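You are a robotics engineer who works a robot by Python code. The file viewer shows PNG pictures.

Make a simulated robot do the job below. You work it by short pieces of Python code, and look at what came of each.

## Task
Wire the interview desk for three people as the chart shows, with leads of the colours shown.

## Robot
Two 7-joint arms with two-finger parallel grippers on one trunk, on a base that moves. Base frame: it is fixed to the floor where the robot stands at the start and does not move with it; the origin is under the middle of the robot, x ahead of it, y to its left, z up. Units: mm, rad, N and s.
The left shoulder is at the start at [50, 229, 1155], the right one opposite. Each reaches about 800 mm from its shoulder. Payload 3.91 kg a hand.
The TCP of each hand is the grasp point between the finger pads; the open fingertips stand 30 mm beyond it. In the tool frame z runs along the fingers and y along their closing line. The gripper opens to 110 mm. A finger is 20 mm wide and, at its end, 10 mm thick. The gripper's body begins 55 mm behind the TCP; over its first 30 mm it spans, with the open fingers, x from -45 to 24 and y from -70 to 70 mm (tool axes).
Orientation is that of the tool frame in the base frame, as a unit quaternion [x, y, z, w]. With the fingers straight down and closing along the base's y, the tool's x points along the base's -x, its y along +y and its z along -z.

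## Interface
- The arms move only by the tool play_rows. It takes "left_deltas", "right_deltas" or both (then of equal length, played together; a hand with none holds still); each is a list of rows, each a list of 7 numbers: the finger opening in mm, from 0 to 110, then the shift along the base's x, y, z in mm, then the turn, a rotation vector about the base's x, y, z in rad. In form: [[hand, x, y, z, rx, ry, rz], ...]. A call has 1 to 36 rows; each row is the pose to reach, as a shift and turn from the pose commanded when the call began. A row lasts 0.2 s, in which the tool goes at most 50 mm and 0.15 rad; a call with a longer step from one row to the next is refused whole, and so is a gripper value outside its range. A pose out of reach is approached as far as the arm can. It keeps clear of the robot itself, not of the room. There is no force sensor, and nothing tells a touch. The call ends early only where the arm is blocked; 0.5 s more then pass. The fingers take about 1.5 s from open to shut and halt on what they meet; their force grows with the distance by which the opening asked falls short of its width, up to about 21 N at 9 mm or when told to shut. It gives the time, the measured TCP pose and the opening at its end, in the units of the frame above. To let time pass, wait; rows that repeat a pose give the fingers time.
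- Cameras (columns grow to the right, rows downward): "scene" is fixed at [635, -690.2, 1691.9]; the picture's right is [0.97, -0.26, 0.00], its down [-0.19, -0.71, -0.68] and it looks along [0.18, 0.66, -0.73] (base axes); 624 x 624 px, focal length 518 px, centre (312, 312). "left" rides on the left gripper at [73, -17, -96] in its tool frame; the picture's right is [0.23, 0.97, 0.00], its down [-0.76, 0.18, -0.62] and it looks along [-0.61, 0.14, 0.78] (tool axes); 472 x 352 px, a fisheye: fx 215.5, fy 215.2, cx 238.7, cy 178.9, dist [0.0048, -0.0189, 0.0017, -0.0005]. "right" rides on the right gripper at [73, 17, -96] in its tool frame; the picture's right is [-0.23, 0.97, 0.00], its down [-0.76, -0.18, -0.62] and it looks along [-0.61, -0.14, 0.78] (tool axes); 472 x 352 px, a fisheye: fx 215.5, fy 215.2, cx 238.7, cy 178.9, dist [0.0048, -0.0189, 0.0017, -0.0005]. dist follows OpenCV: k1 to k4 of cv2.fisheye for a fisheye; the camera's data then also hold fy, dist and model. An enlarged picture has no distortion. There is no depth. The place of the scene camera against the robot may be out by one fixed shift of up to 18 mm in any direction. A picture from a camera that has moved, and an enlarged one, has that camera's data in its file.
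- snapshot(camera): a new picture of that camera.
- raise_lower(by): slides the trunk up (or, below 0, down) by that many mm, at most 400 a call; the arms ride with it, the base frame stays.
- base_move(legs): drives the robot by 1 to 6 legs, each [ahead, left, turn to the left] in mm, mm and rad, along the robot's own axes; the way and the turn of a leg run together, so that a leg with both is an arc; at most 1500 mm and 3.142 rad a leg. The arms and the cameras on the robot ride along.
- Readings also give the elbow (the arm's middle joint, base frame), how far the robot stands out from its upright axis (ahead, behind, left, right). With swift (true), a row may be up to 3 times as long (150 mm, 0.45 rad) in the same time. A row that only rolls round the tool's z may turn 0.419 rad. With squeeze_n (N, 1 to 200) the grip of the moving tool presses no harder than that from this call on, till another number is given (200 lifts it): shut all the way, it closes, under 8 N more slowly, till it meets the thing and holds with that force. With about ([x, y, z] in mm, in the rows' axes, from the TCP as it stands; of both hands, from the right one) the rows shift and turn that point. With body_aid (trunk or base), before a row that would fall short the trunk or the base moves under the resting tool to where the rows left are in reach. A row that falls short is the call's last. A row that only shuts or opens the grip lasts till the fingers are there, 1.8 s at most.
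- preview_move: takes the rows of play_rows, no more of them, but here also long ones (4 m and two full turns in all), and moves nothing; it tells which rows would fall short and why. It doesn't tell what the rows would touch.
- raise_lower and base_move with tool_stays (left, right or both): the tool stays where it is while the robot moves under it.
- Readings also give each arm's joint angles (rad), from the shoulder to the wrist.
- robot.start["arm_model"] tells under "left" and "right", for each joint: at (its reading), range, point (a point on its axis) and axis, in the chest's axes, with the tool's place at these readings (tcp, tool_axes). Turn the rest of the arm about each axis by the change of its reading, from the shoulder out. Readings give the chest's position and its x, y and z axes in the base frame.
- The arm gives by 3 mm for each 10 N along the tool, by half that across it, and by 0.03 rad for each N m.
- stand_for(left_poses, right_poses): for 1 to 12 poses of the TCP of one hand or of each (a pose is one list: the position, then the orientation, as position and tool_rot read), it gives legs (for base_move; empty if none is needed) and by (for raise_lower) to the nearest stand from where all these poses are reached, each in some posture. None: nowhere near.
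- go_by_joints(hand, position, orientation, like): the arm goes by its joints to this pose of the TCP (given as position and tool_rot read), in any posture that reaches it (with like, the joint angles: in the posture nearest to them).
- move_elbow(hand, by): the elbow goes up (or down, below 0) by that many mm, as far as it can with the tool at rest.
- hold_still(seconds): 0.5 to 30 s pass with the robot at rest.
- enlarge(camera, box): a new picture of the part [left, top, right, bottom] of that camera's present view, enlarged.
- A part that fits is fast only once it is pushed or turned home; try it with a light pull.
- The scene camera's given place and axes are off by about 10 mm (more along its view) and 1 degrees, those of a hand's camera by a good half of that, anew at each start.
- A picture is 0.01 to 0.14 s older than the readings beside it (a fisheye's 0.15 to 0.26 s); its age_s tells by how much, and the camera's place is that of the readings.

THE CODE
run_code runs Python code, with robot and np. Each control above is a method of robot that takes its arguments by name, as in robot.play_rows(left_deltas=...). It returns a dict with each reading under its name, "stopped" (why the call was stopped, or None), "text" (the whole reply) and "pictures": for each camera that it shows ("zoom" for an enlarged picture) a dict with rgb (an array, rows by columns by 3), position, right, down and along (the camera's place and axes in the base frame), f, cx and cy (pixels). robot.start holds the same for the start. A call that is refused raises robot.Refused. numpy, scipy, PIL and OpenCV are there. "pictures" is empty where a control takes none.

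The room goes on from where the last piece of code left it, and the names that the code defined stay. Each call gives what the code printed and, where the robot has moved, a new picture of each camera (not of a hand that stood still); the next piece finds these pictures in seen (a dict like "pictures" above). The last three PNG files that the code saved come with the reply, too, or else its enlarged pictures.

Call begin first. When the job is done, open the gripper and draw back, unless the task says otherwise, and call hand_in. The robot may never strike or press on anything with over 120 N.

Request:
begin()

```text
The code runs in /workdir/runs/start0.
t: 0.0
left_position: [380.5, 173.2, 1111.4]
left_tool_rot: [-0.001, 1.0, -0.001, 0.0]
left_grip_width: 110.1
left_joint angles: [1.859, 0.817, -1.415, 1.998, -1.232, 1.813, -1.902]
left_elbow: [265.0, 439.3, 1222.7]
right_position: [396.5, -126.7, 1116.2]
right_tool_rot: [0.0, 1.0, 0.0, 0.0]
right_grip_width: 109.8
right_joint angles: [1.613, 0.583, -1.119, 1.88, -1.379, 2.011, -1.794]
right_elbow: [318.7, -385.5, 1177.2]
trunk travel left (down, up): [-375.0, 128.0]
robot x, y, heading: [2.0, -0.9, 0.004]
stands out: [442.0, 295.0, 504.0, 453.0]
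chest position: [-0.9, -0.4, 1156.2]
chest axes: [[1.0, 0.0, 0.0], [0.0, 1.0, 0.0], [0.0, 0.0, 1.0]]
at 0 s; pictures: scene, right, left
```

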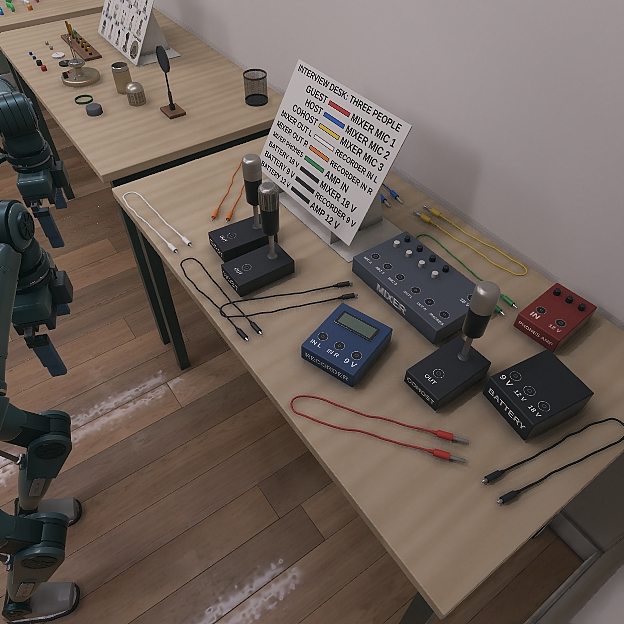

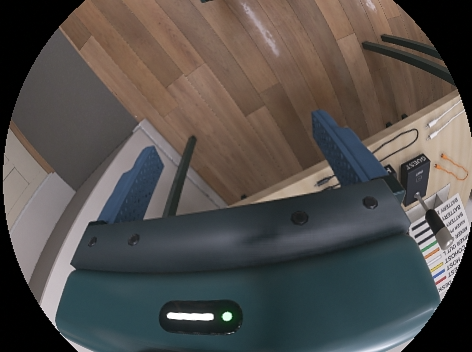

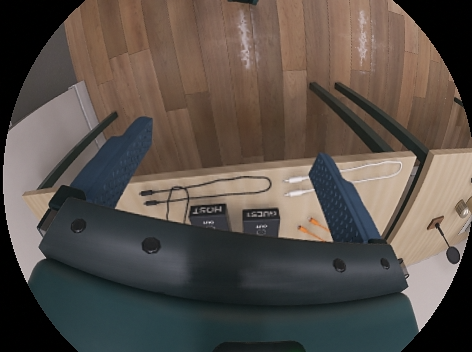

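```python
print(robot.start.keys())
for k,v in robot.start.items():
    if k not in('pictures','text'): print(k,v)
for c,p in robot.start['pictures'].items():
    print(c,{k:v for k,v in p.items() if k!='rgb'})
r=robot.enlarge(camera='scene',box=[250,50,430,250])
r=robot.enlarge(camera='scene',box=[340,200,520,360])
r=robot.enlarge(camera='scene',box=[440,260,624,460])
```

```text
dict_keys(['stopped', 'text', 't', 'left_position', 'left_tool_rot', 'left_grip_width', 'left_joint angles', 'left_elbow', 'right_position', 'right_tool_rot', 'right_grip_width', 'right_joint angles', 'right_elbow', 'trunk travel left (down, up)', 'robot x, y, heading', 'stands out', 'chest position', 'chest axes', 'pictures', 'arm_model'])
stopped None
t 0.0
left_position [380.5, 173.2, 1111.4]
left_tool_rot [-0.001, 1.0, -0.001, 0.0]
left_grip_width 110.1
left_joint angles [1.859, 0.817, -1.415, 1.998, -1.232, 1.813, -1.902]
left_elbow [265.0, 439.3, 1222.7]
right_position [396.5, -126.7, 1116.2]
right_tool_rot [0.0, 1.0, 0.0, 0.0]
right_grip_width 109.8
right_joint angles [1.613, 0.583, -1.119, 1.88, -1.379, 2.011, -1.794]
right_elbow [318.7, -385.5, 1177.2]
trunk travel left (down, up) [-375.0, 128.0]
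robot x, y, heading [2.0, -0.9, 0.004]
stands out [442.0, 295.0, 504.0, 453.0]
chest position [-0.9, -0.4, 1156.2]
chest axes [[1.0, 0.0, 0.0], [0.0, 1.0, 0.0], [0.0, 0.0, 1.0]]
arm_model {'left': {'at': [1.85912, 0.81664, -1.41616, 1.99753, -1.23185, 1.81322, -1.90154], 'range': [[-1.15192, 2.96706], [-0.40143, 2.56563], [-2.56563, 2.56563], [0.03491, 2.51327], [-2.86234, 2.86234], [-2.00713, 2.00713], [-3.00197, 3.00197]], 'point': [[50.0, 164.6, 0.0], [50.0, 229.0, 0.0], [111.1, 296.8, 18.1], [266.4, 441.4, 67.4], [314.2, 361.0, 96.9], [378.8, 173.8, 145.9], [378.8, 173.8, 90.9]], 'axis': [[0.0, -1.0, 0.0], [-0.2843, 0.0, 0.9587], [-0.6565, -0.7288, -0.1947], [0.3885, -0.1055, -0.9154], [-0.3168, 0.9176, -0.2402], [0.9452, 0.3264, 0.0003], [-0.0004, 0.0001, 1.0]], 'slides': [False, False, False, False, False, False, False], 'tcp': [378.9, 173.8, -44.1], 'tool_axes': [[-1.0, -0.0018, -0.0004], [-0.0018, 1.0, -0.0001], [0.0004, -0.0001, -1.0]]}, 'right': {'at': [1.61268, 0.58364, -1.11841, 1.87989, -1.37933, 2.00992, -1.79437], 'range': [[-1.15192, 2.96706], [-0.40143, 2.56563], [-2.56563, 2.56563], [0.03491, 2.51327], [-2.86234, 2.86234], [-2.00713, 2.00713], [-3.00197, 3.00197]], 'point': [[50.0, -164.6, 0.0], [50.0, -229.0, 0.0], [127.5, -280.3, 3.3], [318.0, -384.8, 20.0], [356.0, -306.0, 64.2], [397.0, -126.0, 151.0], [397.0, -126.0, 96.0]], 'axis': [[0.0, -1.0, 0.0], [0.0419, 0.0, -0.9991], [0.8337, -0.5511, 0.035], [-0.2784, -0.3647, 0.8885], [0.2007, 0.8826, 0.4251], [-0.9751, 0.2218, -0.0003], [0.0002, -0.0001, -1.0]], 'slides': [False, False, False, False, False, False, False], 'tcp': [397.0, -126.0, -39.0], 'tool_axes': [[-1.0, 0.0, -0.0002], [0.0, 1.0, -0.0001], [0.0002, -0.0001, -1.0]]}}
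scene {'position': array([ 635. , -690.2, 1691.9]), 'right': array([ 0.9655, -0.2606,  0.    ]), 'down': array([-0.1913, -0.7089, -0.6789]), 'along': array([ 0.1769,  0.6555, -0.7342]), 'f': 518.2, 'cx': 312.0, 'cy': 312.0, 'age_s': 0.049}
right {'position': array([ 324.4, -107.7, 1211.2]), 'right': array([ 0.2276,  0.9737, -0.0012]), 'down': array([ 0.7615, -0.1773,  0.6233]), 'along': array([ 0.6068, -0.1427, -0.7819]), 'f': 215.5, 'cx': 238.7, 'cy': 178.9, 'fy': 215.2, 'dist': array([ 0.0048, -0.0189,  0.0017, -0.0005]), 'model': 'fisheye', 'age_s': 0.243}
left {'position': array([ 306.5,  156.8, 1207.8]), 'right': array([-0.2261,  0.9741, -0.001 ]), 'down': array([0.7618, 0.1775, 0.623 ]), 'along': array([ 0.6071,  0.1401, -0.7822]), 'f': 215.5, 'cx': 238.7, 'cy': 178.9, 'fy': 215.2, 'dist': array([ 0.0048, -0.0189,  0.0017, -0.0005]), 'model': 'fisheye', 'age_s': 0.181}
at 0 s; pictures: 002_zoom.png, 003_zoom.png, 004_zoom.png
```

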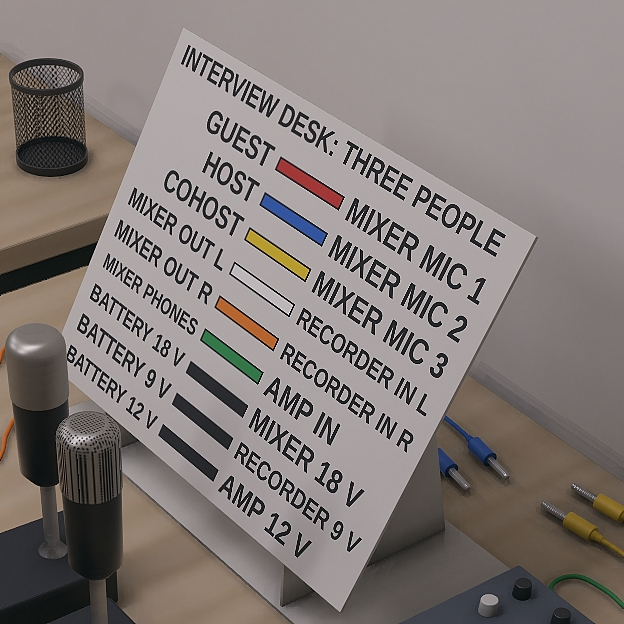

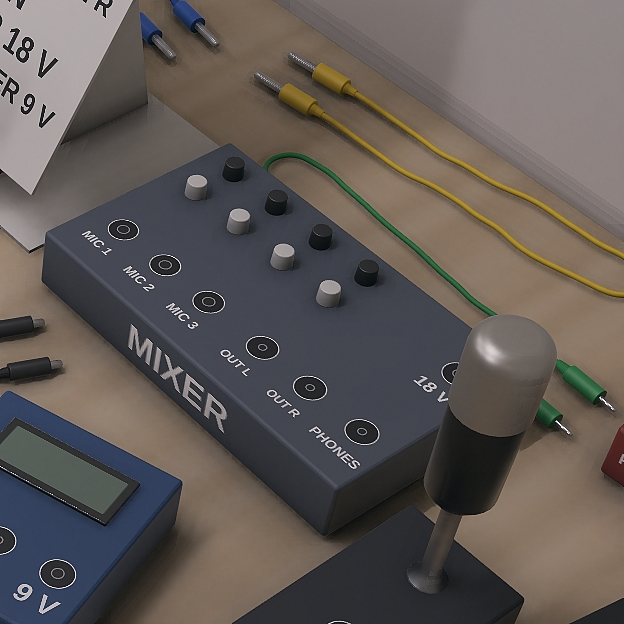

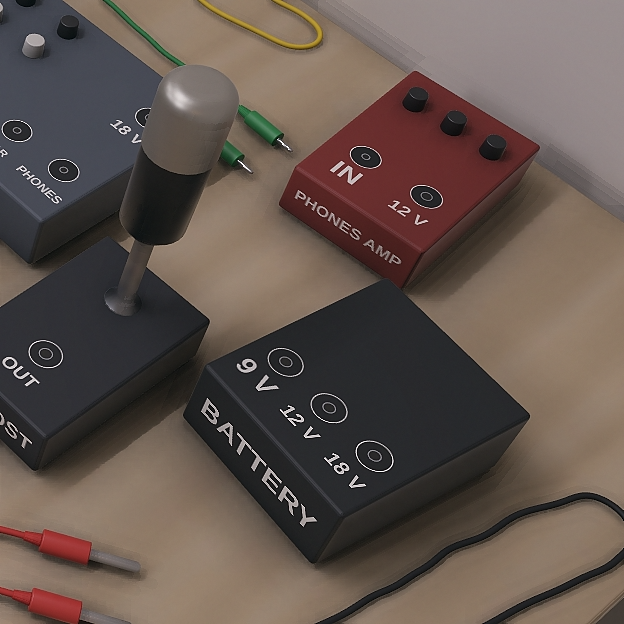

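```python
r=robot.enlarge(camera='scene',box=[110,150,290,330])
r=robot.enlarge(camera='scene',box=[200,220,400,400])
r=robot.enlarge(camera='scene',box=[400,380,624,560])
```

```text
at 0 s; pictures: 005_zoom.png, 006_zoom.png, 007_zoom.png
```

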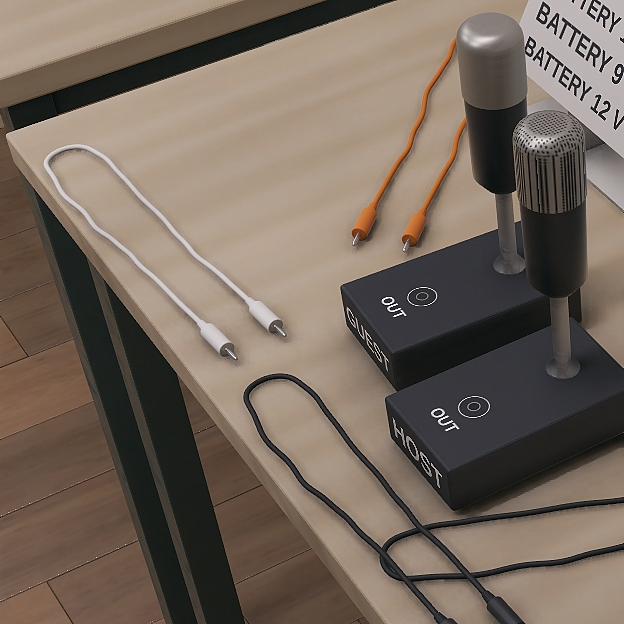

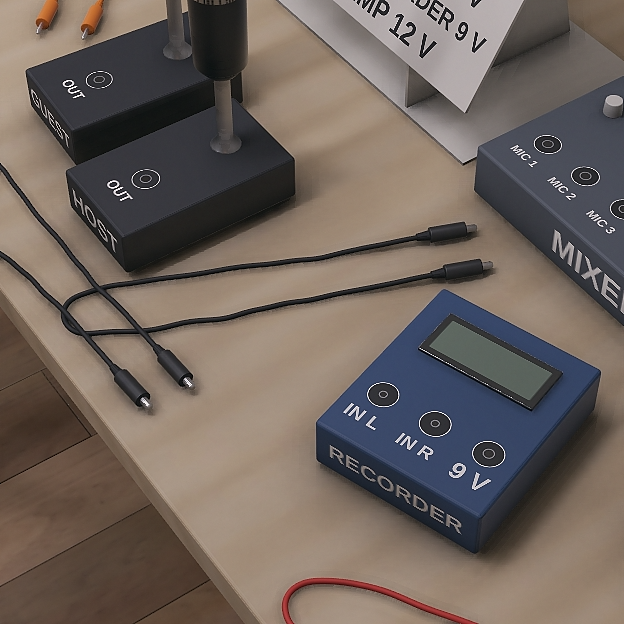

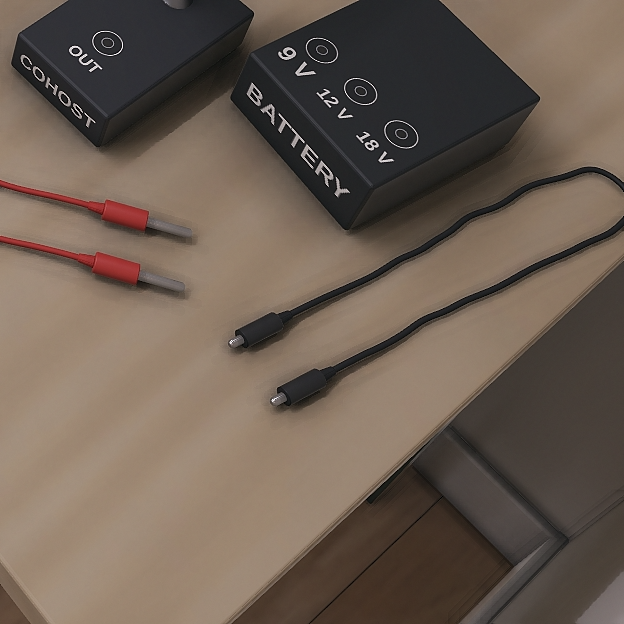

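```python
import time, cv2
from scipy.spatial.transform import Rotation as Rot, Slerp
from PIL import Image
np.set_printoptions(precision=2,suppress=True)
def ray(p,u,v):
    if p.get('model')=='fisheye':
        K=np.array([[p['f'],0,p['cx']],[0,p['fy'],p['cy']],[0,0,1.]])
        x=(u-p['cx'])/p['f']; y=(v-p['cy'])/p['fy']; td=np.hypot(x,y); k=p['dist']; t=td
        for i in range(20):
            t-= (t*(1+k[0]*t**2+k[1]*t**4+k[2]*t**6+k[3]*t**8)-td)/(1+3*k[0]*t**2+5*k[1]*t**4+7*k[2]*t**6+9*k[3]*t**8)
        d=np.array([x/td*np.sin(t),y/td*np.sin(t),np.cos(t)]) if td>1e-9 else np.array([0,0,1.])
    else:
        d=np.array([(u-p['cx'])/p['f'],(v-p['cy'])/p.get('fy',p['f']),1.])
    w=d[0]*np.array(p['right'])+d[1]*np.array(p['down'])+d[2]*np.array(p['along'])
    return np.array(p['position'],float),w/np.linalg.norm(w)
def proj(p,X):
    X=np.array(X,float)-p['position']; c=np.array([X@p['right'],X@p['down'],X@p['along']])
    if p.get('model')=='fisheye':
        r=np.hypot(c[0],c[1]); t=np.arctan2(r,c[2]); k=p['dist']; td=t*(1+k[0]*t**2+k[1]*t**4+k[2]*t**6+k[3]*t**8)
        return np.array([p['cx']+p['f']*td*c[0]/r,p['cy']+p['fy']*td*c[1]/r])
    return np.array([p['cx']+p['f']*c[0]/c[2],p['cy']+p.get('fy',p['f'])*c[1]/c[2]])
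def onz(p,u,v,z):
    o,d=ray(p,u,v); return o+d*(z-o[2])/d[2]
def tri(rays):
    A=np.zeros((3,3));b=np.zeros(3)
    for o,d in rays:
        M=np.eye(3)-np.outer(d,d);A+=M;b+=M@o
    X=np.linalg.solve(A,b)
    return X,[float(np.linalg.norm(np.cross(X-o,d))) for o,d in rays]
S0=robot.start['pictures']
print(tri([ray(S0['scene'],112,189),ray(S0['left'],416,152)]))
print(tri([ray(S0['scene'],175,250),ray(S0['left'],285,181)]))
print(tri([ray(S0['scene'],246,339),ray(S0['left'],141,193)]))
print(tri([ray(S0['scene'],232,236),ray(S0['left'],262,231)]))
print({k:v for k,v in r['pictures']['zoom'].items() if k!='rgb'})
```

```text
(array([409.64, 668.27, 836.59]), [11.662722599686111, 11.662722599686012])
(array([561.21, 318.27, 869.26]), [8.171188168043622, 8.171188168043681])
(array([677.53,   7.21, 860.73]), [6.881209335626819, 6.881209335626742])
(array([702.74, 309.35, 891.49]), [6.106393134657226, 6.106393134657401])
{'position': array([ 635. , -690.2, 1691.9]), 'right': array([ 0.97, -0.26,  0.  ]), 'down': array([-0.19, -0.71, -0.68]), 'along': array([ 0.18,  0.66, -0.73]), 'f': 1443.4, 'cx': -245.1, 'cy': -128.1, 'age_s': 0.049}
at 0 s; pictures: none, as the robot has not moved
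```

```python
def projN(p,X):
    X=np.asarray(X,float)-p['position']; c=np.stack([X@p['right'],X@p['down'],X@p['along']],-1)
    if p.get('model')=='fisheye':
        r=np.hypot(c[...,0],c[...,1])+1e-9; t=np.arctan2(r,c[...,2]); k=p['dist']; td=t*(1+k[0]*t**2+k[1]*t**4+k[2]*t**6+k[3]*t**8)
        return np.stack([p['cx']+p['f']*td*c[...,0]/r,p['cy']+p['fy']*td*c[...,1]/r],-1)
    return np.stack([p['cx']+p['f']*c[...,0]/c[...,2],p['cy']+p.get('fy',p['f'])*c[...,1]/c[...,2]],-1)
def ortho(p,z,x0,x1,y0,y1,s=1.0,grid=100,fn=None):
    # picture: up = +x, left = +y
    H=int((x1-x0)*s);W=int((y1-y0)*s)
    xs=x1-(np.arange(H))/s; ys=y1-(np.arange(W))/s
    X=np.stack([np.repeat(xs[:,None],W,1),np.repeat(ys[None],H,0),np.full((H,W),z)],-1)
    uv=projN(p,X).astype(np.float32)
    im=cv2.remap(np.ascontiguousarray(p['rgb']),uv[...,0],uv[...,1],cv2.INTER_CUBIC)
    if grid:
        ov=im.copy()
        for x in np.arange(np.ceil(x0/grid)*grid,x1,grid):
            v=int(round((x1-x)*s)); cv2.line(ov,(0,v),(W,v),(0,255,255),1); cv2.putText(im,str(int(x)),(2,v-2),0,0.4,(255,255,0),1);cv2.putText(ov,str(int(x)),(2,v-2),0,0.4,(255,255,0),1)
        for y in np.arange(np.ceil(y0/grid)*grid,y1,grid):
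            u=int(round((y1-y)*s)); cv2.line(ov,(u,0),(u,H),(0,255,255),1); cv2.putText(im,str(int(y)),(u+2,12),0,0.4,(255,255,0),1);cv2.putText(ov,str(int(y)),(u+2,12),0,0.4,(255,255,0),1)
        im=cv2.addWeighted(im,0.7,ov,0.3,0)
    if fn: Image.fromarray(im).save(fn)
    return im
ortho(S0['scene'],860,400,1400,-700,750,0.8,fn='map.png')
for uv in [(112,189),(440,617),(624,440),(270,135)]: print(onz(S0['scene'],*uv,860))
```

```text
[416.77 651.66 860.  ]
[ 857.17 -562.61  860.  ]
[1290.78 -391.81  860.  ]
[906.59 831.4  860.  ]
at 0 s; pictures: map.png
```

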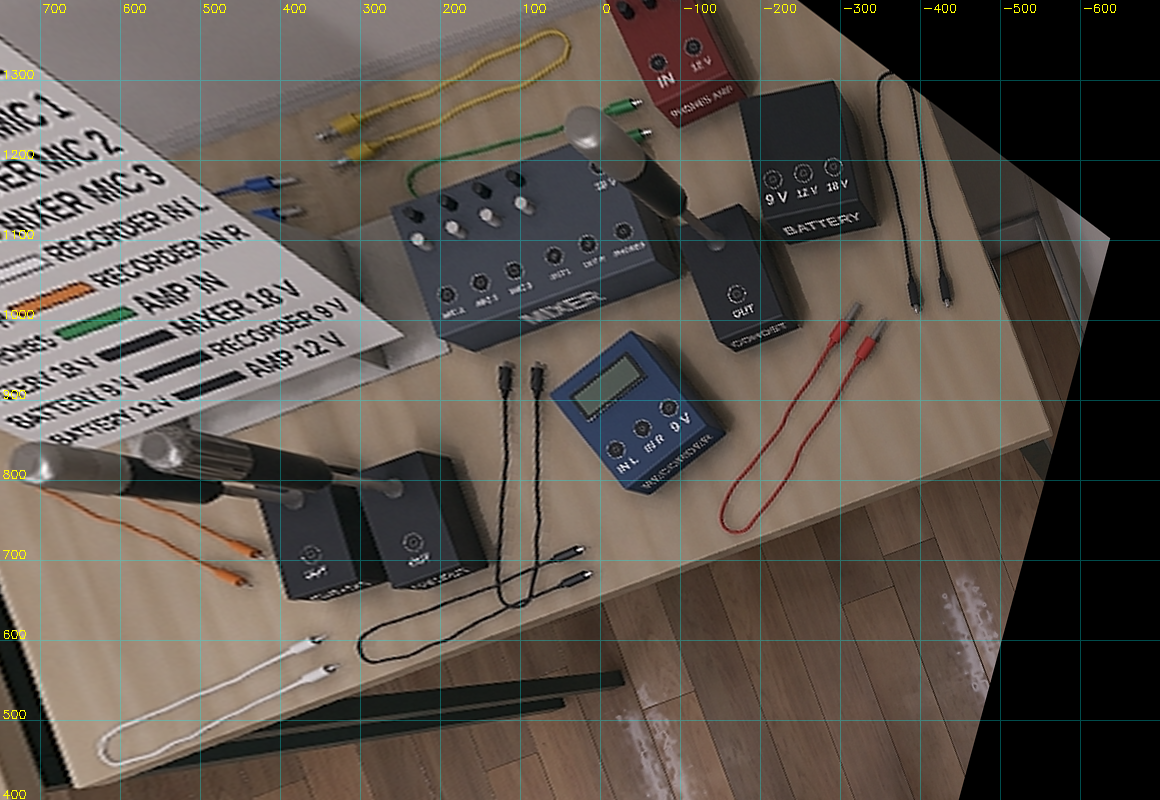

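```python
sc=S0['scene']
def height_above(p,base,u,v):
    o,d=ray(p,u,v); return tri([(o,d),(np.array(base,float),np.array([0,0,1.]))])
b=onz(sc,465,355,895); print(b,height_above(sc,b,488,287))
b=onz(sc,272,256,895); print(b,height_above(sc,b,269,185))
b=onz(sc,256,226,895); print(b,height_above(sc,b,252,157))
b=onz(sc,436,348,860); print('mixer',b,height_above(sc,b,436,338))
b=onz(sc,530,441,860); print('batt',b,height_above(sc,b,533,427))
TH=0.348
TO=np.array([637,44.5,0]); RT=Rot.from_rotvec([0,0,TH]).as_matrix()
def T2B(p): return TO+RT@np.array(p,float)
def B2T(p): return RT.T@(np.array(p,float)-TO)
def orthoT(p,z,x0,x1,y0,y1,s=1.0,grid=100,fn=None):
    q=dict(p); q['position']=B2T(p['position'])
    for k in('right','down','along'): q[k]=RT.T@p[k]
    return ortho(q,z,x0,x1,y0,y1,s,grid,fn)
orthoT(sc,860,-50,700,-700,700,0.9,fn='map.png')
print(B2T([0,0,0]))
```

```text
[1084.68 -166.28  895.  ] (array([1084.19, -165.86, 1079.63]), [0.6490691618312512, 0.6490691618310444])
[783.38 216.91 895.  ] (array([ 785.71,  216.52, 1087.07]), [2.3580757416749867, 2.3580757416752998])
[768.74 337.21 895.  ] (array([ 771.81,  336.79, 1084.53]), [3.1015732601140273, 3.1015732601142285])
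mixer [1055.17 -111.13  860.  ] (array([1053.03, -109.6 ,  889.8 ]), [2.634258107396839, 2.634258107396963])
batt [1128.18 -349.97  860.  ] (array([1126.  , -346.89,  900.  ]), [3.7652459299122043, 3.7652459299121306])
[-613.99  175.4     0.  ]
at 0 s; pictures: map.png
```

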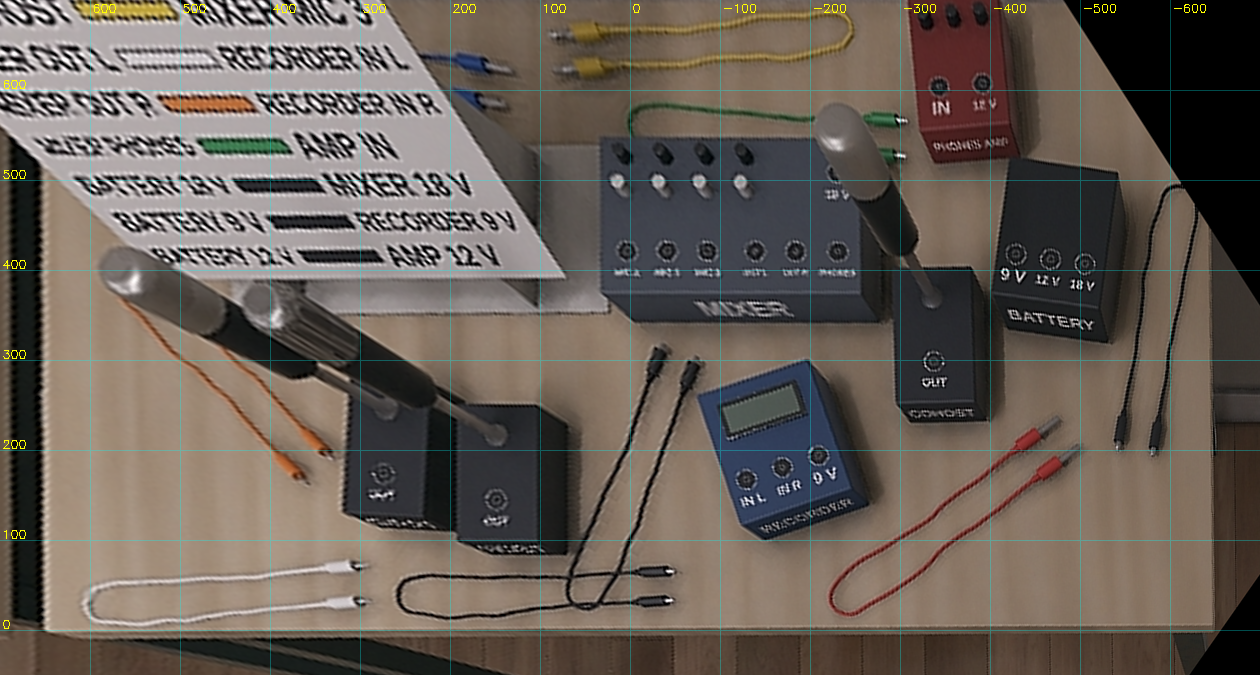

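```python
ST={k:v for k,v in robot.start.items()}
def upd(r):
    for k,v in r.items():
        if k not in('pictures',): ST[k]=v
    if r.get('stopped'): print('STOPPED:',r['stopped'])
    return r
def pose(h): return np.array(ST[h+'_position'],float),Rot.from_quat(ST[h+'_tool_rot'])
GR={'left':110,'right':110}
def rows_to(h,p,R=None,g=None,v=40,w=0.12,hold=0,p0=None,R0=None):
    pp,RR=pose(h)
    if p0 is None: p0=pp
    if R0 is None: R0=RR
    if R is None: R=R0
    if g is None: g=GR[h]
    dp=np.array(p,float)-p0; rv=(R*R0.inv()).as_rotvec()
    n=int(max(1,np.ceil(np.linalg.norm(dp)/v),np.ceil(np.linalg.norm(rv)/w)))
    rows=[[float(g),*(dp*(i+1)/n),*(rv*(i+1)/n)] for i in range(n)]
    rows+= [rows[-1]]*hold
    return [[float(x) for x in r] for r in rows]
def play(h,rows,**kw):
    GR[h]=rows[-1][0]
    return upd(robot.play_rows(**{h+'_deltas':rows},**kw))
def moveto(h,p,R=None,g=None,v=40,w=0.12,**kw):
    rows=rows_to(h,p,R,g,v,w)
    while len(rows)>36:
        r=play(h,rows[:36],**kw)
        if r['stopped']: return r
        rows=rows_to(h,p,R,g,v,w)
    return play(h,rows,**kw)
def rel(h,d,rv=(0,0,0),g=None,v=40,w=0.12,hold=0,**kw):
    d=np.array(d,float);rv=np.array(rv,float)
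    n=int(max(1,np.ceil(np.linalg.norm(d)/v),np.ceil(np.linalg.norm(rv)/w)))
    if g is None: g=GR[h]
    rows=[[float(g),*map(float,d*(i+1)/n),*map(float,rv*(i+1)/n)] for i in range(n)]
    return play(h,rows+[rows[-1]]*hold,**kw)
r=upd(robot.raise_lower(by=100)); print(r['text'])
r=upd(robot.play_rows(left_deltas=[[110,0,0,25,0,0,0],[110,0,0,50,0,0,0]],right_deltas=[[110,0,0,25,0,0,0],[110,0,0,50,0,0,0]]))
tgt=T2B([-400,0,0]); print(tgt)
r=upd(robot.base_move(legs=[[0,0,TH-0.004]])); print(r['text'])
x,y,hd=ST['robot x, y, heading']; d=Rot.from_rotvec([0,0,-hd]).apply(tgt-np.array([x,y,0]))
r=upd(robot.base_move(legs=[[d[0],d[1],TH-hd]])); print(r['text'])
```

```text
t: 1.8
left_position: [379.6, 173.2, 1209.9]
left_tool_rot: [-0.001, 1.0, -0.001, 0.0]
left_grip_width: 110.1
left_joint angles: [1.855, 0.817, -1.415, 1.998, -1.234, 1.813, -1.901]
left_elbow: [265.9, 441.1, 1317.3]
right_position: [397.2, -125.0, 1215.4]
right_tool_rot: [0.0, 1.0, 0.0, 0.0]
right_grip_width: 109.8
right_joint angles: [1.609, 0.585, -1.119, 1.881, -1.382, 2.009, -1.794]
right_elbow: [318.3, -386.3, 1276.7]
trunk travel left (down, up): [-475.0, 28.0]
robot x, y, heading: [2.0, -0.9, 0.004]
stands out: [442.0, 295.0, 504.0, 453.0]
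chest position: [0.7, 0.6, 1255.8]
chest axes: [[1.0, 0.0, -0.0003], [0.0, 1.0, 0.0], [0.0003, 0.0, 1.0]]
[260.98 -91.91   0.  ]
t: 4.3
left_position: [299.3, 289.9, 1258.7]
left_tool_rot: [-0.172, 0.985, 0.0, 0.0]
left_grip_width: 110.1
left_joint angles: [2.054, 0.784, -1.508, 1.902, -1.103, 1.827, -1.948]
left_elbow: [92.5, 493.2, 1362.9]
right_position: [418.0, 13.1, 1264.2]
right_tool_rot: [-0.171, 0.985, 0.001, 0.0]
right_grip_width: 109.8
right_joint angles: [1.782, 0.576, -1.171, 1.789, -1.258, 2.023, -1.82]
right_elbow: [423.3, -254.4, 1318.5]
trunk travel left (down, up): [-474.0, 29.0]
robot x, y, heading: [-0.9, -2.1, 0.342]
stands out: [442.0, 295.0, 494.0, 451.0]
chest position: [-0.7, 0.6, 1254.3]
chest axes: [[0.9415, 0.337, 0.0], [-0.337, 0.9415, 0.0004], [0.0002, -0.0003, 1.0]]
t: 6.5
left_position: [562.7, 202.0, 1260.1]
left_tool_rot: [-0.17, 0.985, 0.0, -0.001]
left_grip_width: 110.1
left_joint angles: [2.054, 0.784, -1.508, 1.902, -1.103, 1.829, -1.948]
left_elbow: [360.7, 405.1, 1365.7]
right_position: [680.0, -76.2, 1264.2]
right_tool_rot: [-0.17, 0.985, 0.001, 0.0]
right_grip_width: 109.8
right_joint angles: [1.782, 0.578, -1.171, 1.791, -1.258, 2.021, -1.82]
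right_elbow: [686.6, -345.7, 1319.0]
trunk travel left (down, up): [-474.0, 29.0]
robot x, y, heading: [265.6, -89.1, 0.346]
stands out: [441.0, 295.0, 495.0, 450.0]
chest position: [262.5, -87.7, 1254.8]
chest axes: [[0.9421, 0.3352, 0.0006], [-0.3352, 0.9421, -0.0003], [-0.0006, 0.0001, 1.0]]
at 7 s; pictures: scene, right, left
```

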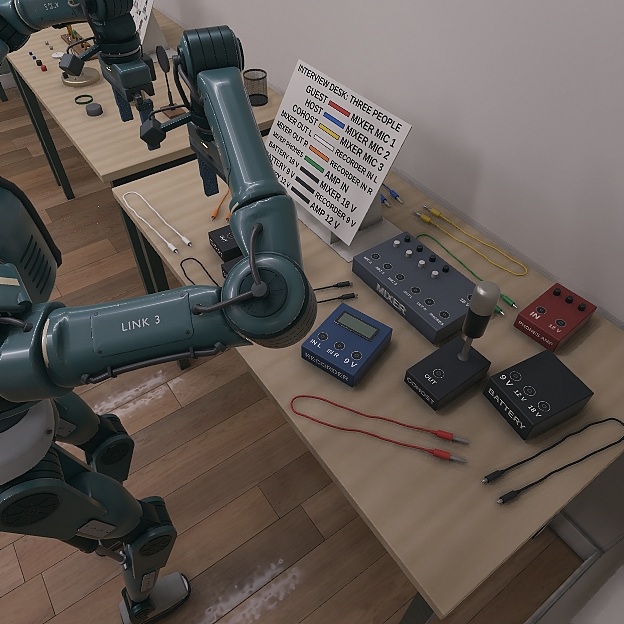

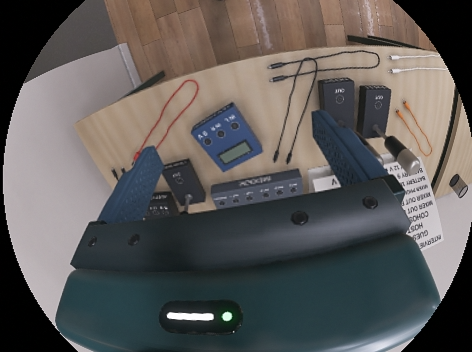

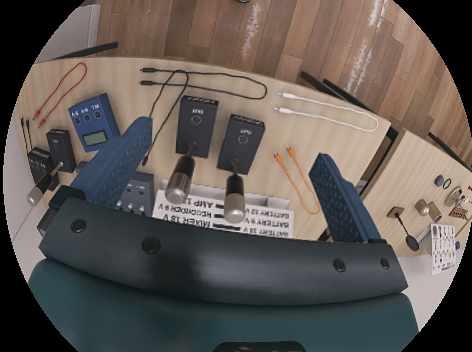

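```python
sc=seen['scene']
def onTy(p,u,v,y):
    o,d=ray(p,u,v); o=B2T(o); d=RT.T@d; return o+d*(y-o[1])/d[1]
print('knee R',onTy(sc,172,520,-110),'knee L',onTy(sc,132,420,110),'pelvis',onTy(sc,58,440,0),'chest',onTy(sc,60,260,0),'thighR',onTy(sc,120,465,-110), 'toe',onTy(sc,190,590,-110))
r=robot.enlarge(camera='right',box=[180,90,280,190]); print({k:v for k,v in r['pictures']['zoom'].items() if k!='rgb'}, r['pictures']['zoom']['rgb'].shape)
print({k:v for k,v in seen['right'].items() if k!='rgb'})
r=robot.enlarge(camera='left',box=[170,80,280,190])
r=robot.enlarge(camera='scene',box=[0,180,440,620])
print(robot.preview_move(right_deltas=[[110,0,0,0,0,0,0]])['text'])
```

```text
knee R [-253.15 -110.    448.88] knee L [-230.12  110.    580.03] pelvis [-368.24    0.    788.53] chest [-226.24    0.   1178.67] thighR [-289.71 -110.    774.91] toe [-298.21 -110.    -36.59]
{'position': array([ 605. ,  -83.1, 1359.1]), 'right': array([-0.11,  0.99,  0.  ]), 'down': array([0.78, 0.09, 0.62]), 'along': array([ 0.62,  0.07, -0.78]), 'f': 937.5, 'cx': 278.6, 'cy': 422.1, 'age_s': 0.25} (472, 472, 3)
{'position': array([ 605. ,  -83.1, 1359.1]), 'right': array([-0.11,  0.99,  0.  ]), 'down': array([0.78, 0.09, 0.62]), 'along': array([ 0.62,  0.07, -0.78]), 'f': 215.5, 'cx': 238.7, 'cy': 178.9, 'fy': 215.2, 'dist': array([ 0.  , -0.02,  0.  , -0.  ]), 'model': 'fisheye', 'age_s': 0.25}
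every row is in reach
at 7 s; pictures: scene, 013_zoom.png, 014_zoom.png, 015_zoom.png
```

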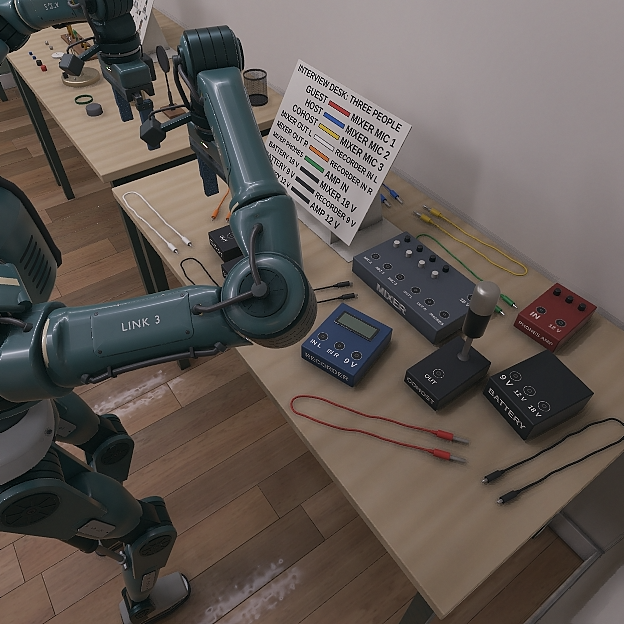

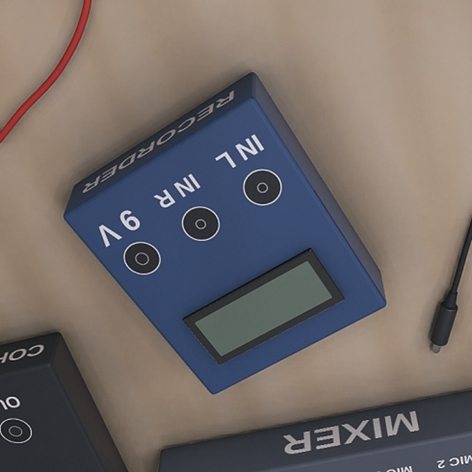

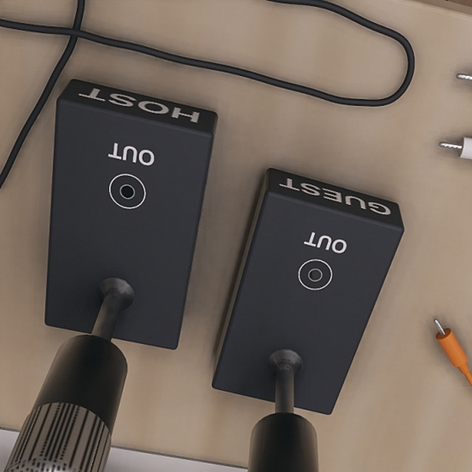

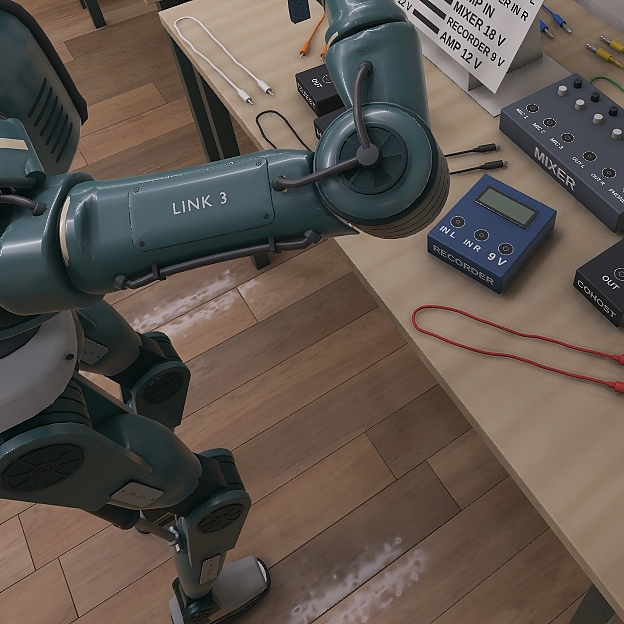

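```python
SPX=dict(MIC1=(375.5,256.1),MIC2=(387.6,266.4),MIC3=(400,277.1),OUTL=(415.6,290.4),OUTR=(429.4,301.9),PHONES=(444.4,314.6),M18=(471.8,297.3),AIN=(541,310.3),A12=(560.5,323.1),B9=(515.3,376),B12=(529.4,390.8),B18=(543.9,406.2),COHOST=(438.7,373.5),GUEST=(231.7,235.7),HOST=(246.7,267.4),INL=(322.8,336.3),INR=(339.4,345.6),R9=(356.4,355.5))
t0=time.time()
zr=robot.enlarge(camera='right',box=[180,90,280,190])['pictures']['zoom']
zl=robot.enlarge(camera='left',box=[170,80,280,190])['pictures']['zoom']
print('dt',time.time()-t0)
for n,uv in dict(INL=(262,187),INR=(201,223),R9=(142,259),COHOST=(15,431)).items():
    X,e=tri([ray(sc,*SPX[n]),ray(zr,*uv)]); print(n,B2T(X),e)
for n,uv in dict(HOST=(127,191),GUEST=(315,274)).items():
    X,e=tri([ray(sc,*SPX[n]),ray(zl,*uv)]); print(n,B2T(X),e)
import os; print(os.listdir('.'))
im=Image.open('015_zoom.png'); print(im.info)
```

```text
dt 1.6122963428497314
INL [ 133.09 -165.46  910.27] [8.500711243748928, 8.500711243748855]
INR [ 146.3  -202.01  908.47] [8.697586969560293, 8.697586969560282]
R9 [ 159.31 -239.42  907.43] [8.158508636192959, 8.158508636193046]
COHOST [ 260.73 -358.66  901.74] [8.775349277002228, 8.775349277002377]
HOST [121.82 104.82 900.63] [3.5176643079296097, 3.5176643079297056]
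GUEST [148.77 222.11 901.53] [3.4263975437678362, 3.426397543767847]
['now.json', '.link', '.new', '.mark', 'map.png', '.shown', 'printed.txt', 'pics']
Traceback (most recent call last):
  File "code8", line 12, in <module>
    im=Image.open('015_zoom.png'); print(im.info)
FileNotFoundError: [Errno 2] No such file or directory: '015_zoom.png'
at 7 s; pictures: 018_zoom.png, 019_zoom.png
```

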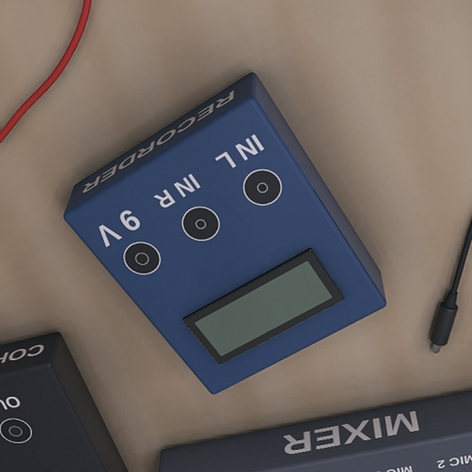

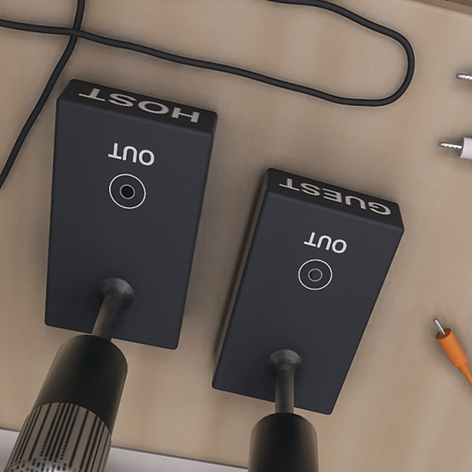

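```python
RTr=Rot.from_rotvec([0,0,TH])
def Rc(yaw,t):
    # table frame: camera side at azimuth yaw (deg); fingers lean towards the camera side by t (deg)
    yaw=np.radians(yaw);t=np.radians(t)
    z=np.array([np.sin(t)*np.cos(yaw),np.sin(t)*np.sin(yaw),-np.cos(t)]); x=np.array([np.cos(t)*np.cos(yaw),np.cos(t)*np.sin(yaw),np.sin(t)])
    return RTr*Rot.from_matrix(np.stack([x,np.cross(z,x),z],1))
def where():
    for h in('left','right'):
        p,R=pose(h); M=RT.T@R.as_matrix()
        print(h,'T',B2T(p).round(1),'z',M[:,2].round(2),'x',M[:,0].round(2),'g',ST[h+'_grip_width'],'elb',B2T(ST[h+'_elbow']).round(0),'q',np.round(ST[h+'_joint angles'],2))
    x,y,hd=ST['robot x, y, heading']; print('base T',B2T([x,y,0])[:2].round(0),'hd',round(np.degrees(hd-TH),1),'chest z',ST['chest position'][2],'t',ST['t'])
def base_to(X,Y,hd=0,**kw):
    x,y,h=ST['robot x, y, heading']; d=Rot.from_rotvec([0,0,-h]).apply(T2B([X,Y,0])-np.array([x,y,0])); a=TH+np.radians(hd)-h
    if abs(a)>0.03:
        return upd(robot.base_move(legs=[[float(d[0]),float(d[1]),0],[0,0,float(a)]],**kw))
    return upd(robot.base_move(legs=[[float(d[0]),float(d[1]),float(a)]],**kw))
def snap(c): return robot.snapshot(camera=c)['pictures'][c]
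def zoom_at(c,p,X,half):
    u,v=proj(p,X); H,W=p['rgb'].shape[:2]
    u=float(np.clip(u,half,W-half)); v=float(np.clip(v,half,H-half))
    return robot.enlarge(camera=c,box=[int(round(u-half)),int(round(v-half)),int(round(u-half))+2*half,int(round(v-half))+2*half])['pictures']['zoom']
def rectify(p,C,half=25,s=6):
    n=int(2*half*s)+1; a=np.linspace(-half,half,n)
    X=np.stack([C[0]+np.repeat(a[None],n,0),C[1]+np.repeat(a[:,None],n,1),np.full((n,n),C[2])],-1)
    uv=projN(p,X).astype(np.float32)
    return cv2.remap(np.ascontiguousarray(p['rgb']),uv[...,0],uv[...,1],cv2.INTER_CUBIC)
from scipy.ndimage import map_coordinates, gaussian_filter
def find_ring(p,C,search=14,r0=10.0,dbg=None):
    s=6;half=search+14
    im=rectify(p,C,half,s); g=im.min(2).astype(np.float32)
    hp=gaussian_filter(g,1.2)-gaussian_filter(g,5); hp=np.clip(hp,-15,25)
    best=None
    for r in r0*np.array([0.92,0.96,1,1.04,1.08]):
        n=int(13*s); yy,xx=np.mgrid[-n:n+1,-n:n+1]; k=np.exp(-0.5*((np.hypot(xx,yy)-r*s)/2)**2).astype(np.float32); k/=k.sum()
        m=cv2.matchTemplate(hp,k,cv2.TM_CCORR); _,mx,_,loc=cv2.minMaxLoc(m)
        if best is None or mx>best[0]: best=(mx,loc[0]+n,loc[1]+n,r*s)
    mx,cx,cy,r=best; gs=gaussian_filter(g,1.0)
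    th=np.linspace(0,2*np.pi,90,endpoint=False)
    for it in range(2):
        rs=r+np.linspace(-7,7,57)
        pr=map_coordinates(gs,[cy+np.sin(th)[:,None]*rs,cx+np.cos(th)[:,None]*rs],order=1)
        i=pr.argmax(1); con=pr.max(1)-np.maximum(pr[:,0],pr[:,-1]); ok=(i>3)&(i<53)&(con>0.3*np.percentile(con,70))&(con>3)
        if ok.sum()<20: return None
        P=np.stack([cx+np.cos(th)*rs[i],cy+np.sin(th)*rs[i]],1)[ok]
        w=np.ones(len(P))
        for j in range(6):
            A=np.c_[2*P,np.ones(len(P))]; sol=np.linalg.lstsq(A*w[:,None],(P**2).sum(1)*w,rcond=None)[0]
            cx,cy=sol[:2]; r=np.sqrt(sol[2]+cx**2+cy**2); res=np.hypot(P[:,0]-cx,P[:,1]-cy)-r; w=1/np.sqrt(1+(res/0.8)**2)
    X=np.array([C[0]+cx/s-half,C[1]+cy/s-half,C[2]])
    if dbg is not None:
        im=im.copy(); cv2.drawMarker(im,(int(round(cx)),int(round(cy))),(255,0,0),0,8); dbg.append(im)
    return dict(X=X,r=r/s,n=int(ok.sum()),res=float(np.median(abs(res))/s),uv=proj(p,X),score=mx)
SK={n:onz(S0['scene'],*uv,902)+RT@np.array([-5,-20,0]) for n,uv in SPX.items()}
for n in SK: print(n,B2T(SK[n]))
for n in('INL','INR','R9'): print(n,find_ring(zr,SK[n]))
for n in('HOST','GUEST'): print(n,find_ring(zl,SK[n]))
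r=base_to(-250,-60); where()
```

```text
MIC1 [382.7  -52.25 902.  ]
MIC2 [382.47 -95.11 902.  ]
MIC3 [ 381.93 -137.64  902.  ]
OUTL [ 381.62 -188.37  902.  ]
OUTR [ 381.91 -230.64  902.  ]
PHONES [ 381.8  -275.03  902.  ]
M18 [ 465.45 -272.62  902.  ]
AIN [ 555.2  -381.82  902.  ]
A12 [ 558.52 -427.63  902.  ]
B9 [ 378.88 -462.45  902.  ]
B12 [ 373.8  -499.11  902.  ]
B18 [ 368.52 -535.33  902.  ]
COHOST [ 266.08 -376.35  902.  ]
GUEST [147.38 203.4  902.  ]
HOST [120.06  84.85 902.  ]
INL [ 141.76 -178.19  902.  ]
INR [ 154.45 -216.14  902.  ]
R9 [ 166.48 -254.51  902.  ]
INL None
INR None
R9 {'X': array([ 880.46, -130.12,  902.  ]), 'r': np.float64(9.04078224767184), 'n': 24, 'res': 0.17768769224383027, 'uv': array([138.57, 287.16]), 'score': 1.9676698446273804}
HOST None
GUEST {'X': array([697.64, 302.36, 902.  ]), 'r': np.float64(9.926966860741976), 'n': 90, 'res': 0.029076513249652436, 'uv': array([314.78, 274.35]), 'score': 3.2060117721557617}
left T [ 127.1  111.2 1260.4] z [-0.  0. -1.] x [-1.    0.01  0.  ] g 110.1 elb [   4.  375. 1362.] q [ 2.05  0.78 -1.51  1.9  -1.1   1.83 -1.95]
right T [ 141.9 -189.9 1265.3] z [ 0.  0. -1.] x [-1.    0.01 -0.  ] g 109.8 elb [  56. -443. 1319.] q [ 1.78  0.58 -1.17  1.79 -1.26  2.02 -1.82]
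base T [-253.  -58.] hd -0.2 chest z 1254.3 t 8.3
at 8 s; pictures: scene, right, left
```

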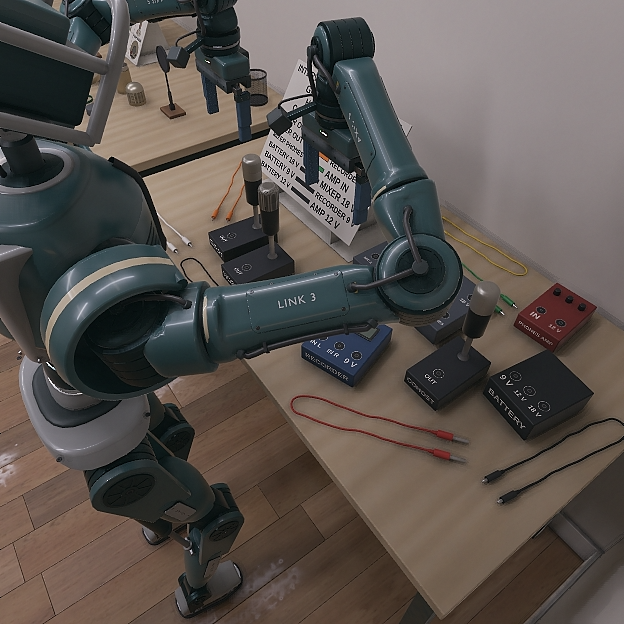

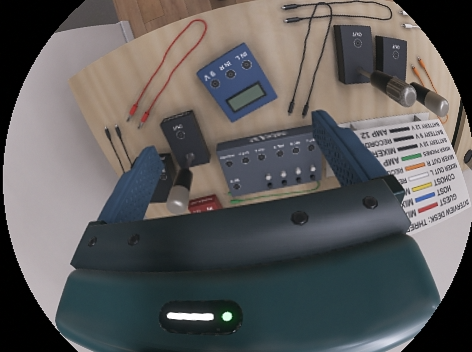

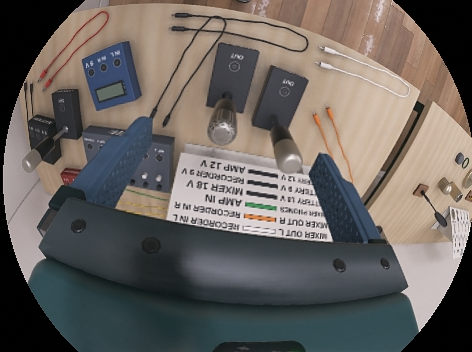

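```python
SK={n:onz(S0['scene'],*uv,902)+RT@np.array([-8,-3,0]) for n,uv in SPX.items()}
OBS=[]; VIEW=[0]
def camM(p): 
    M=np.stack([p['right'],p['down'],p['along']],1); U,_,V=np.linalg.svd(M); return U@V
CAL={c:np.zeros(6) for c in('left','right','scene')}
def fix(c,p):
    q=dict(p); M=camM(p); q['position']=p['position']+M@CAL[c][:3]; M2=M@Rot.from_rotvec(CAL[c][3:]).as_matrix()
    q['right'],q['down'],q['along']=M2.T; q['cam']=c; return q
def observe(c,groups,search=14,verbose=True):
    p=snap(c); VIEW[0]+=1; pf=fix(c,p); out={}
    for g in groups:
        uv=np.array([proj(pf,SK[n]) for n in g]); 
        ok=[(20<u<452 and 8<v<195) if c!='scene' else True for u,v in uv]
        g=[n for n,o in zip(g,ok) if o]
        if not g: continue
        uv=uv[np.array(ok)]; dist=np.linalg.norm(SK[g[0]]-pf['position']); m=28*p['f']/dist
        lo=uv.min(0)-m; hi=uv.max(0)+m; cen=(lo+hi)/2; half=max(39 if c!='scene' else 52,(hi-lo).max()/2)
        H,W=p['rgb'].shape[:2]; cen=np.clip(cen,half,[W-half,H-half])
        z=robot.enlarge(camera=c,box=[int(cen[0]-half),int(cen[1]-half),int(cen[0]+half),int(cen[1]+half)])['pictures']['zoom']; zf=fix(c,z)
        for n in g:
            f=find_ring(zf,SK[n],search)
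            if f and f['n']>=60 and f['res']<0.15 and 9<f['r']<11.2:
                u,v=f['uv']; d=np.array([(u-z['cx'])/z['f'],(v-z['cy'])/z['f'],1]); d/=np.linalg.norm(d)
                OBS.append(dict(c=c,n=n,d=d,o=z['position'].copy(),M=camM(z),view=VIEW[0],r=f['r'],z=SK[n][2])); out[n]=f
    if verbose: print(c,VIEW[0],{n:(tuple(B2T(f['X'])[:2].round(1).tolist()),round(float(f['r']),2)) for n,f in out.items()})
    return out
GREC=['INL','INR','R9'];GM1=['MIC1','MIC2','MIC3'];GM2=['OUTL','OUTR','PHONES'];GB=['B9','B12','B18'];GA=['AIN','A12'];GH=['HOST','GUEST']
t0=time.time()
observe('right',[GREC,GM1,GM2,['COHOST'],['M18']])
for P,R in [((200,-170,1100),Rc(180,0)),((150,-150,1060),Rc(180,-25)),((230,-150,1100),Rc(215,10)),((230,-170,1100),Rc(140,-10))]:
    print(robot.preview_move(right_deltas=rows_to('right',T2B(P),R))['text'])
    r=moveto('right',T2B(P),R); robot.hold_still(seconds=0.5)
    observe('right',[GREC,GM1,GM2,['COHOST']])
where(); print(time.time()-t0)
Image.fromarray(np.zeros((8,8,3),np.uint8)).save('x.png')
```

```text
right 1 {'INL': ((138.2, -170.1), 9.71), 'INR': ((150.5, -207.1), 9.71), 'R9': ((162.8, -244.1), 9.71), 'MIC3': ((370.6, -135.3), 9.72), 'OUTL': ((371.0, -183.9), 9.76), 'OUTR': ((371.2, -225.0), 9.75), 'PHONES': ((371.4, -268.1), 9.78), 'COHOST': ((260.6, -360.4), 9.64), 'M18': ((452.0, -267.9), 9.76)}
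every row is in reach
right 2 {'INL': ((141.0, -166.6), 9.51), 'INR': ((153.0, -202.8), 9.52), 'R9': ((165.1, -239.1), 9.52), 'MIC3': ((369.6, -132.6), 9.56), 'OUTL': ((369.9, -180.5), 9.59), 'OUTR': ((370.1, -220.9), 9.6), 'PHONES': ((370.3, -263.4), 9.61)}
every row is in reach
right 3 {'INL': ((132.2, -163.0), 9.15), 'INR': ((143.6, -198.0), 9.16), 'R9': ((155.2, -233.1), 9.17)}
every row is in reach
right 4 {'INL': ((147.3, -171.8), 9.56), 'INR': ((159.4, -208.3), 9.58), 'R9': ((171.5, -244.9), 9.61), 'OUTL': ((378.0, -185.4), 9.71), 'OUTR': ((378.4, -226.3), 9.73), 'COHOST': ((268.9, -360.0), 9.59)}
every row is in reach
right 5 {'INL': ((141.4, -155.6), 9.46), 'INR': ((153.2, -191.5), 9.44), 'R9': ((165.0, -227.4), 9.43), 'MIC1': ((368.1, -42.8), 9.45), 'MIC2': ((367.8, -82.7), 9.45), 'MIC3': ((367.6, -122.7), 9.45), 'OUTL': ((367.3, -169.9), 9.43), 'OUTR': ((367.0, -209.8), 9.43), 'PHONES': ((366.8, -251.5), 9.43)}
left T [ 127.   111.3 1260.9] z [-0.  0. -1.] x [-1.    0.01  0.  ] g 110.1 elb [   7.  371. 1364.] q [ 2.06  0.78 -1.51  1.9  -1.1   1.83 -1.95]
right T [ 230.7 -170.8 1098.5] z [ 0.14 -0.12 -0.98] x [-0.75  0.64 -0.18] g 109.8 elb [  73. -419. 1296.] q [ 1.74  0.49 -1.68  1.69 -1.6   1.58 -1.25]
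base T [-252.  -59.] hd -0.2 chest z 1253.2 t 17.8
31.139163732528687
at 18 s; pictures: scene, right, x.png
```

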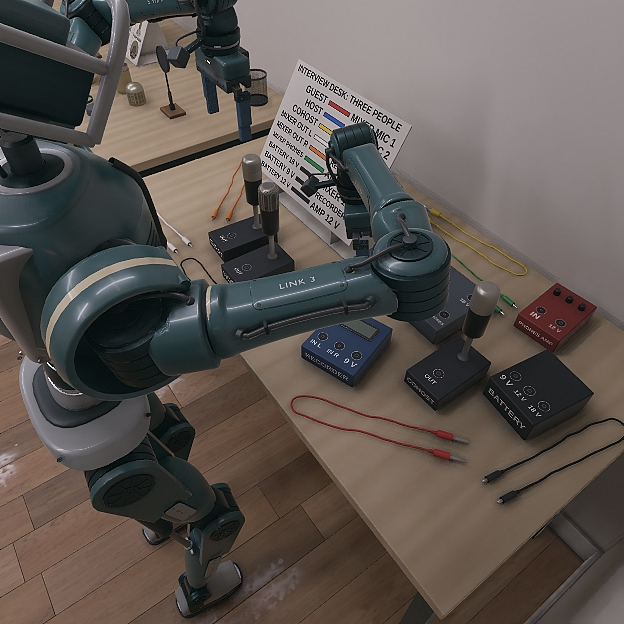

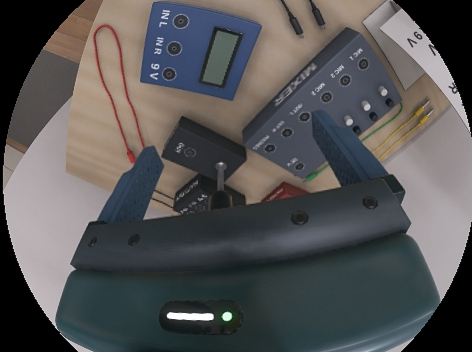

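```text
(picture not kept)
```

```python
from scipy.optimize import least_squares
DEV=dict(rec=GREC,mix=GM1+GM2+['M18'],bat=GB,amp=GA,host=['HOST'],guest=['GUEST'],co=['COHOST'])
DOF={n:d for d,g in DEV.items() for n in g}
def BA(verbose=True):
    names=sorted({o['n'] for o in OBS}); devs=sorted({DOF[n] for n in names}); views=sorted({o['view'] for o in OBS if o['c']!='scene'}); cams=['left','right','scene']
    x0=np.concatenate([np.concatenate([CAL[c] for c in cams]),np.concatenate([SK[n][:2] for n in names]),[SK[DEV[d][0]][2] for d in devs],np.zeros(6*len(views)),[10.0]])
    i1=18;i2=i1+2*len(names);i3=i2+len(devs)
    ci=np.array([cams.index(o['c']) for o in OBS]);ni=np.array([names.index(o['n']) for o in OBS]);di=np.array([devs.index(DOF[o['n']]) for o in OBS]);vi=np.array([views.index(o['view']) if o['c']!='scene' else -1 for o in OBS])
    D=np.array([o['d'] for o in OBS]);O=np.array([o['o'] for o in OBS]);M=np.array([o['M'] for o in OBS])
    ang=np.array([o['r']/(o.get('oz',o['o'][2])-o['z']) for o in OBS])
    def res(x,parts=False):
        C=x[:18].reshape(3,6);V=np.vstack([x[i3:-1].reshape(-1,6),np.zeros(6)])
        X=np.c_[x[i1:i2].reshape(-1,2)[ni],x[i2:i3][di]]
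        o=O+np.einsum('nij,nj->ni',M,C[ci,:3])+V[vi,:3]
        d=np.einsum('nij,nj->ni',M,Rot.from_rotvec(C[ci,3:]+V[vi,3:]).apply(D))
        w=X-o; e=np.cross(w,d); dist=np.linalg.norm(w,axis=1)
        r1=(e/(0.05+0.0004*dist[:,None])).ravel()
        r2=(ang*(o[:,2]-X[:,2])-x[-1])/0.08*(ci!=2)
        if parts: return np.linalg.norm(e,axis=1),V[:-1],r2
        pri=np.concatenate([(C/np.array([[5,5,5,.01,.01,.01]]*2+[[12,12,12,.02,.02,.02]])).ravel(),(V[:-1]/np.array([.8,.8,.8,.002,.002,.002])).ravel(),[(x[-1]-10)/0.5]])
        return np.concatenate([r1,r2,pri])
    s=least_squares(res,x0,loss='soft_l1',f_scale=2,x_scale='jac'); x=s.x
    for i,c in enumerate(cams): CAL[c]=x[6*i:6*i+6]
    for i,d in enumerate(devs):
        for n in DEV[d]: SK[n][2]=x[i2+i]
    for i,n in enumerate(names): SK[n][:2]=x[i1+2*i:i1+2*i+2]
    e,V,r2=res(x,True)
    if verbose:
        for c in cams: print(c,CAL[c][:3],np.degrees(CAL[c][3:]))
        print('ring r',x[-1],'err',np.median(e),e.max(),'view sd',V[:,:3].std(0),np.degrees(V[:,3:].std(0)))
        print({n:B2T(SK[n]).round(1).tolist() for n in names})
BA()
```

```text
left [0. 0. 0.] [0. 0. 0.]
right [4.25 4.88 5.4 ] [-0.07  0.67  0.04]
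scene [-0.  0.  0.] [0. 0. 0.]
ring r 10.075316983648579 err 0.050416905115295424 0.14933522904093907 view sd [0.26 0.34 0.24] [0.04 0.02 0.06]
{'COHOST': [278.8, -359.2, 881.3], 'INL': [150.1, -162.1, 883.5], 'INR': [163.0, -200.3, 883.5], 'M18': [475.0, -261.4, 885.4], 'MIC1': [391.0, -39.3, 885.4], 'MIC2': [391.1, -82.0, 885.4], 'MIC3': [391.0, -124.6, 885.4], 'OUTL': [391.1, -175.0, 885.4], 'OUTR': [391.3, -217.6, 885.4], 'PHONES': [391.4, -262.0, 885.4], 'R9': [176.0, -238.6, 883.5]}
at 18 s; pictures: none, as the robot has not moved
```

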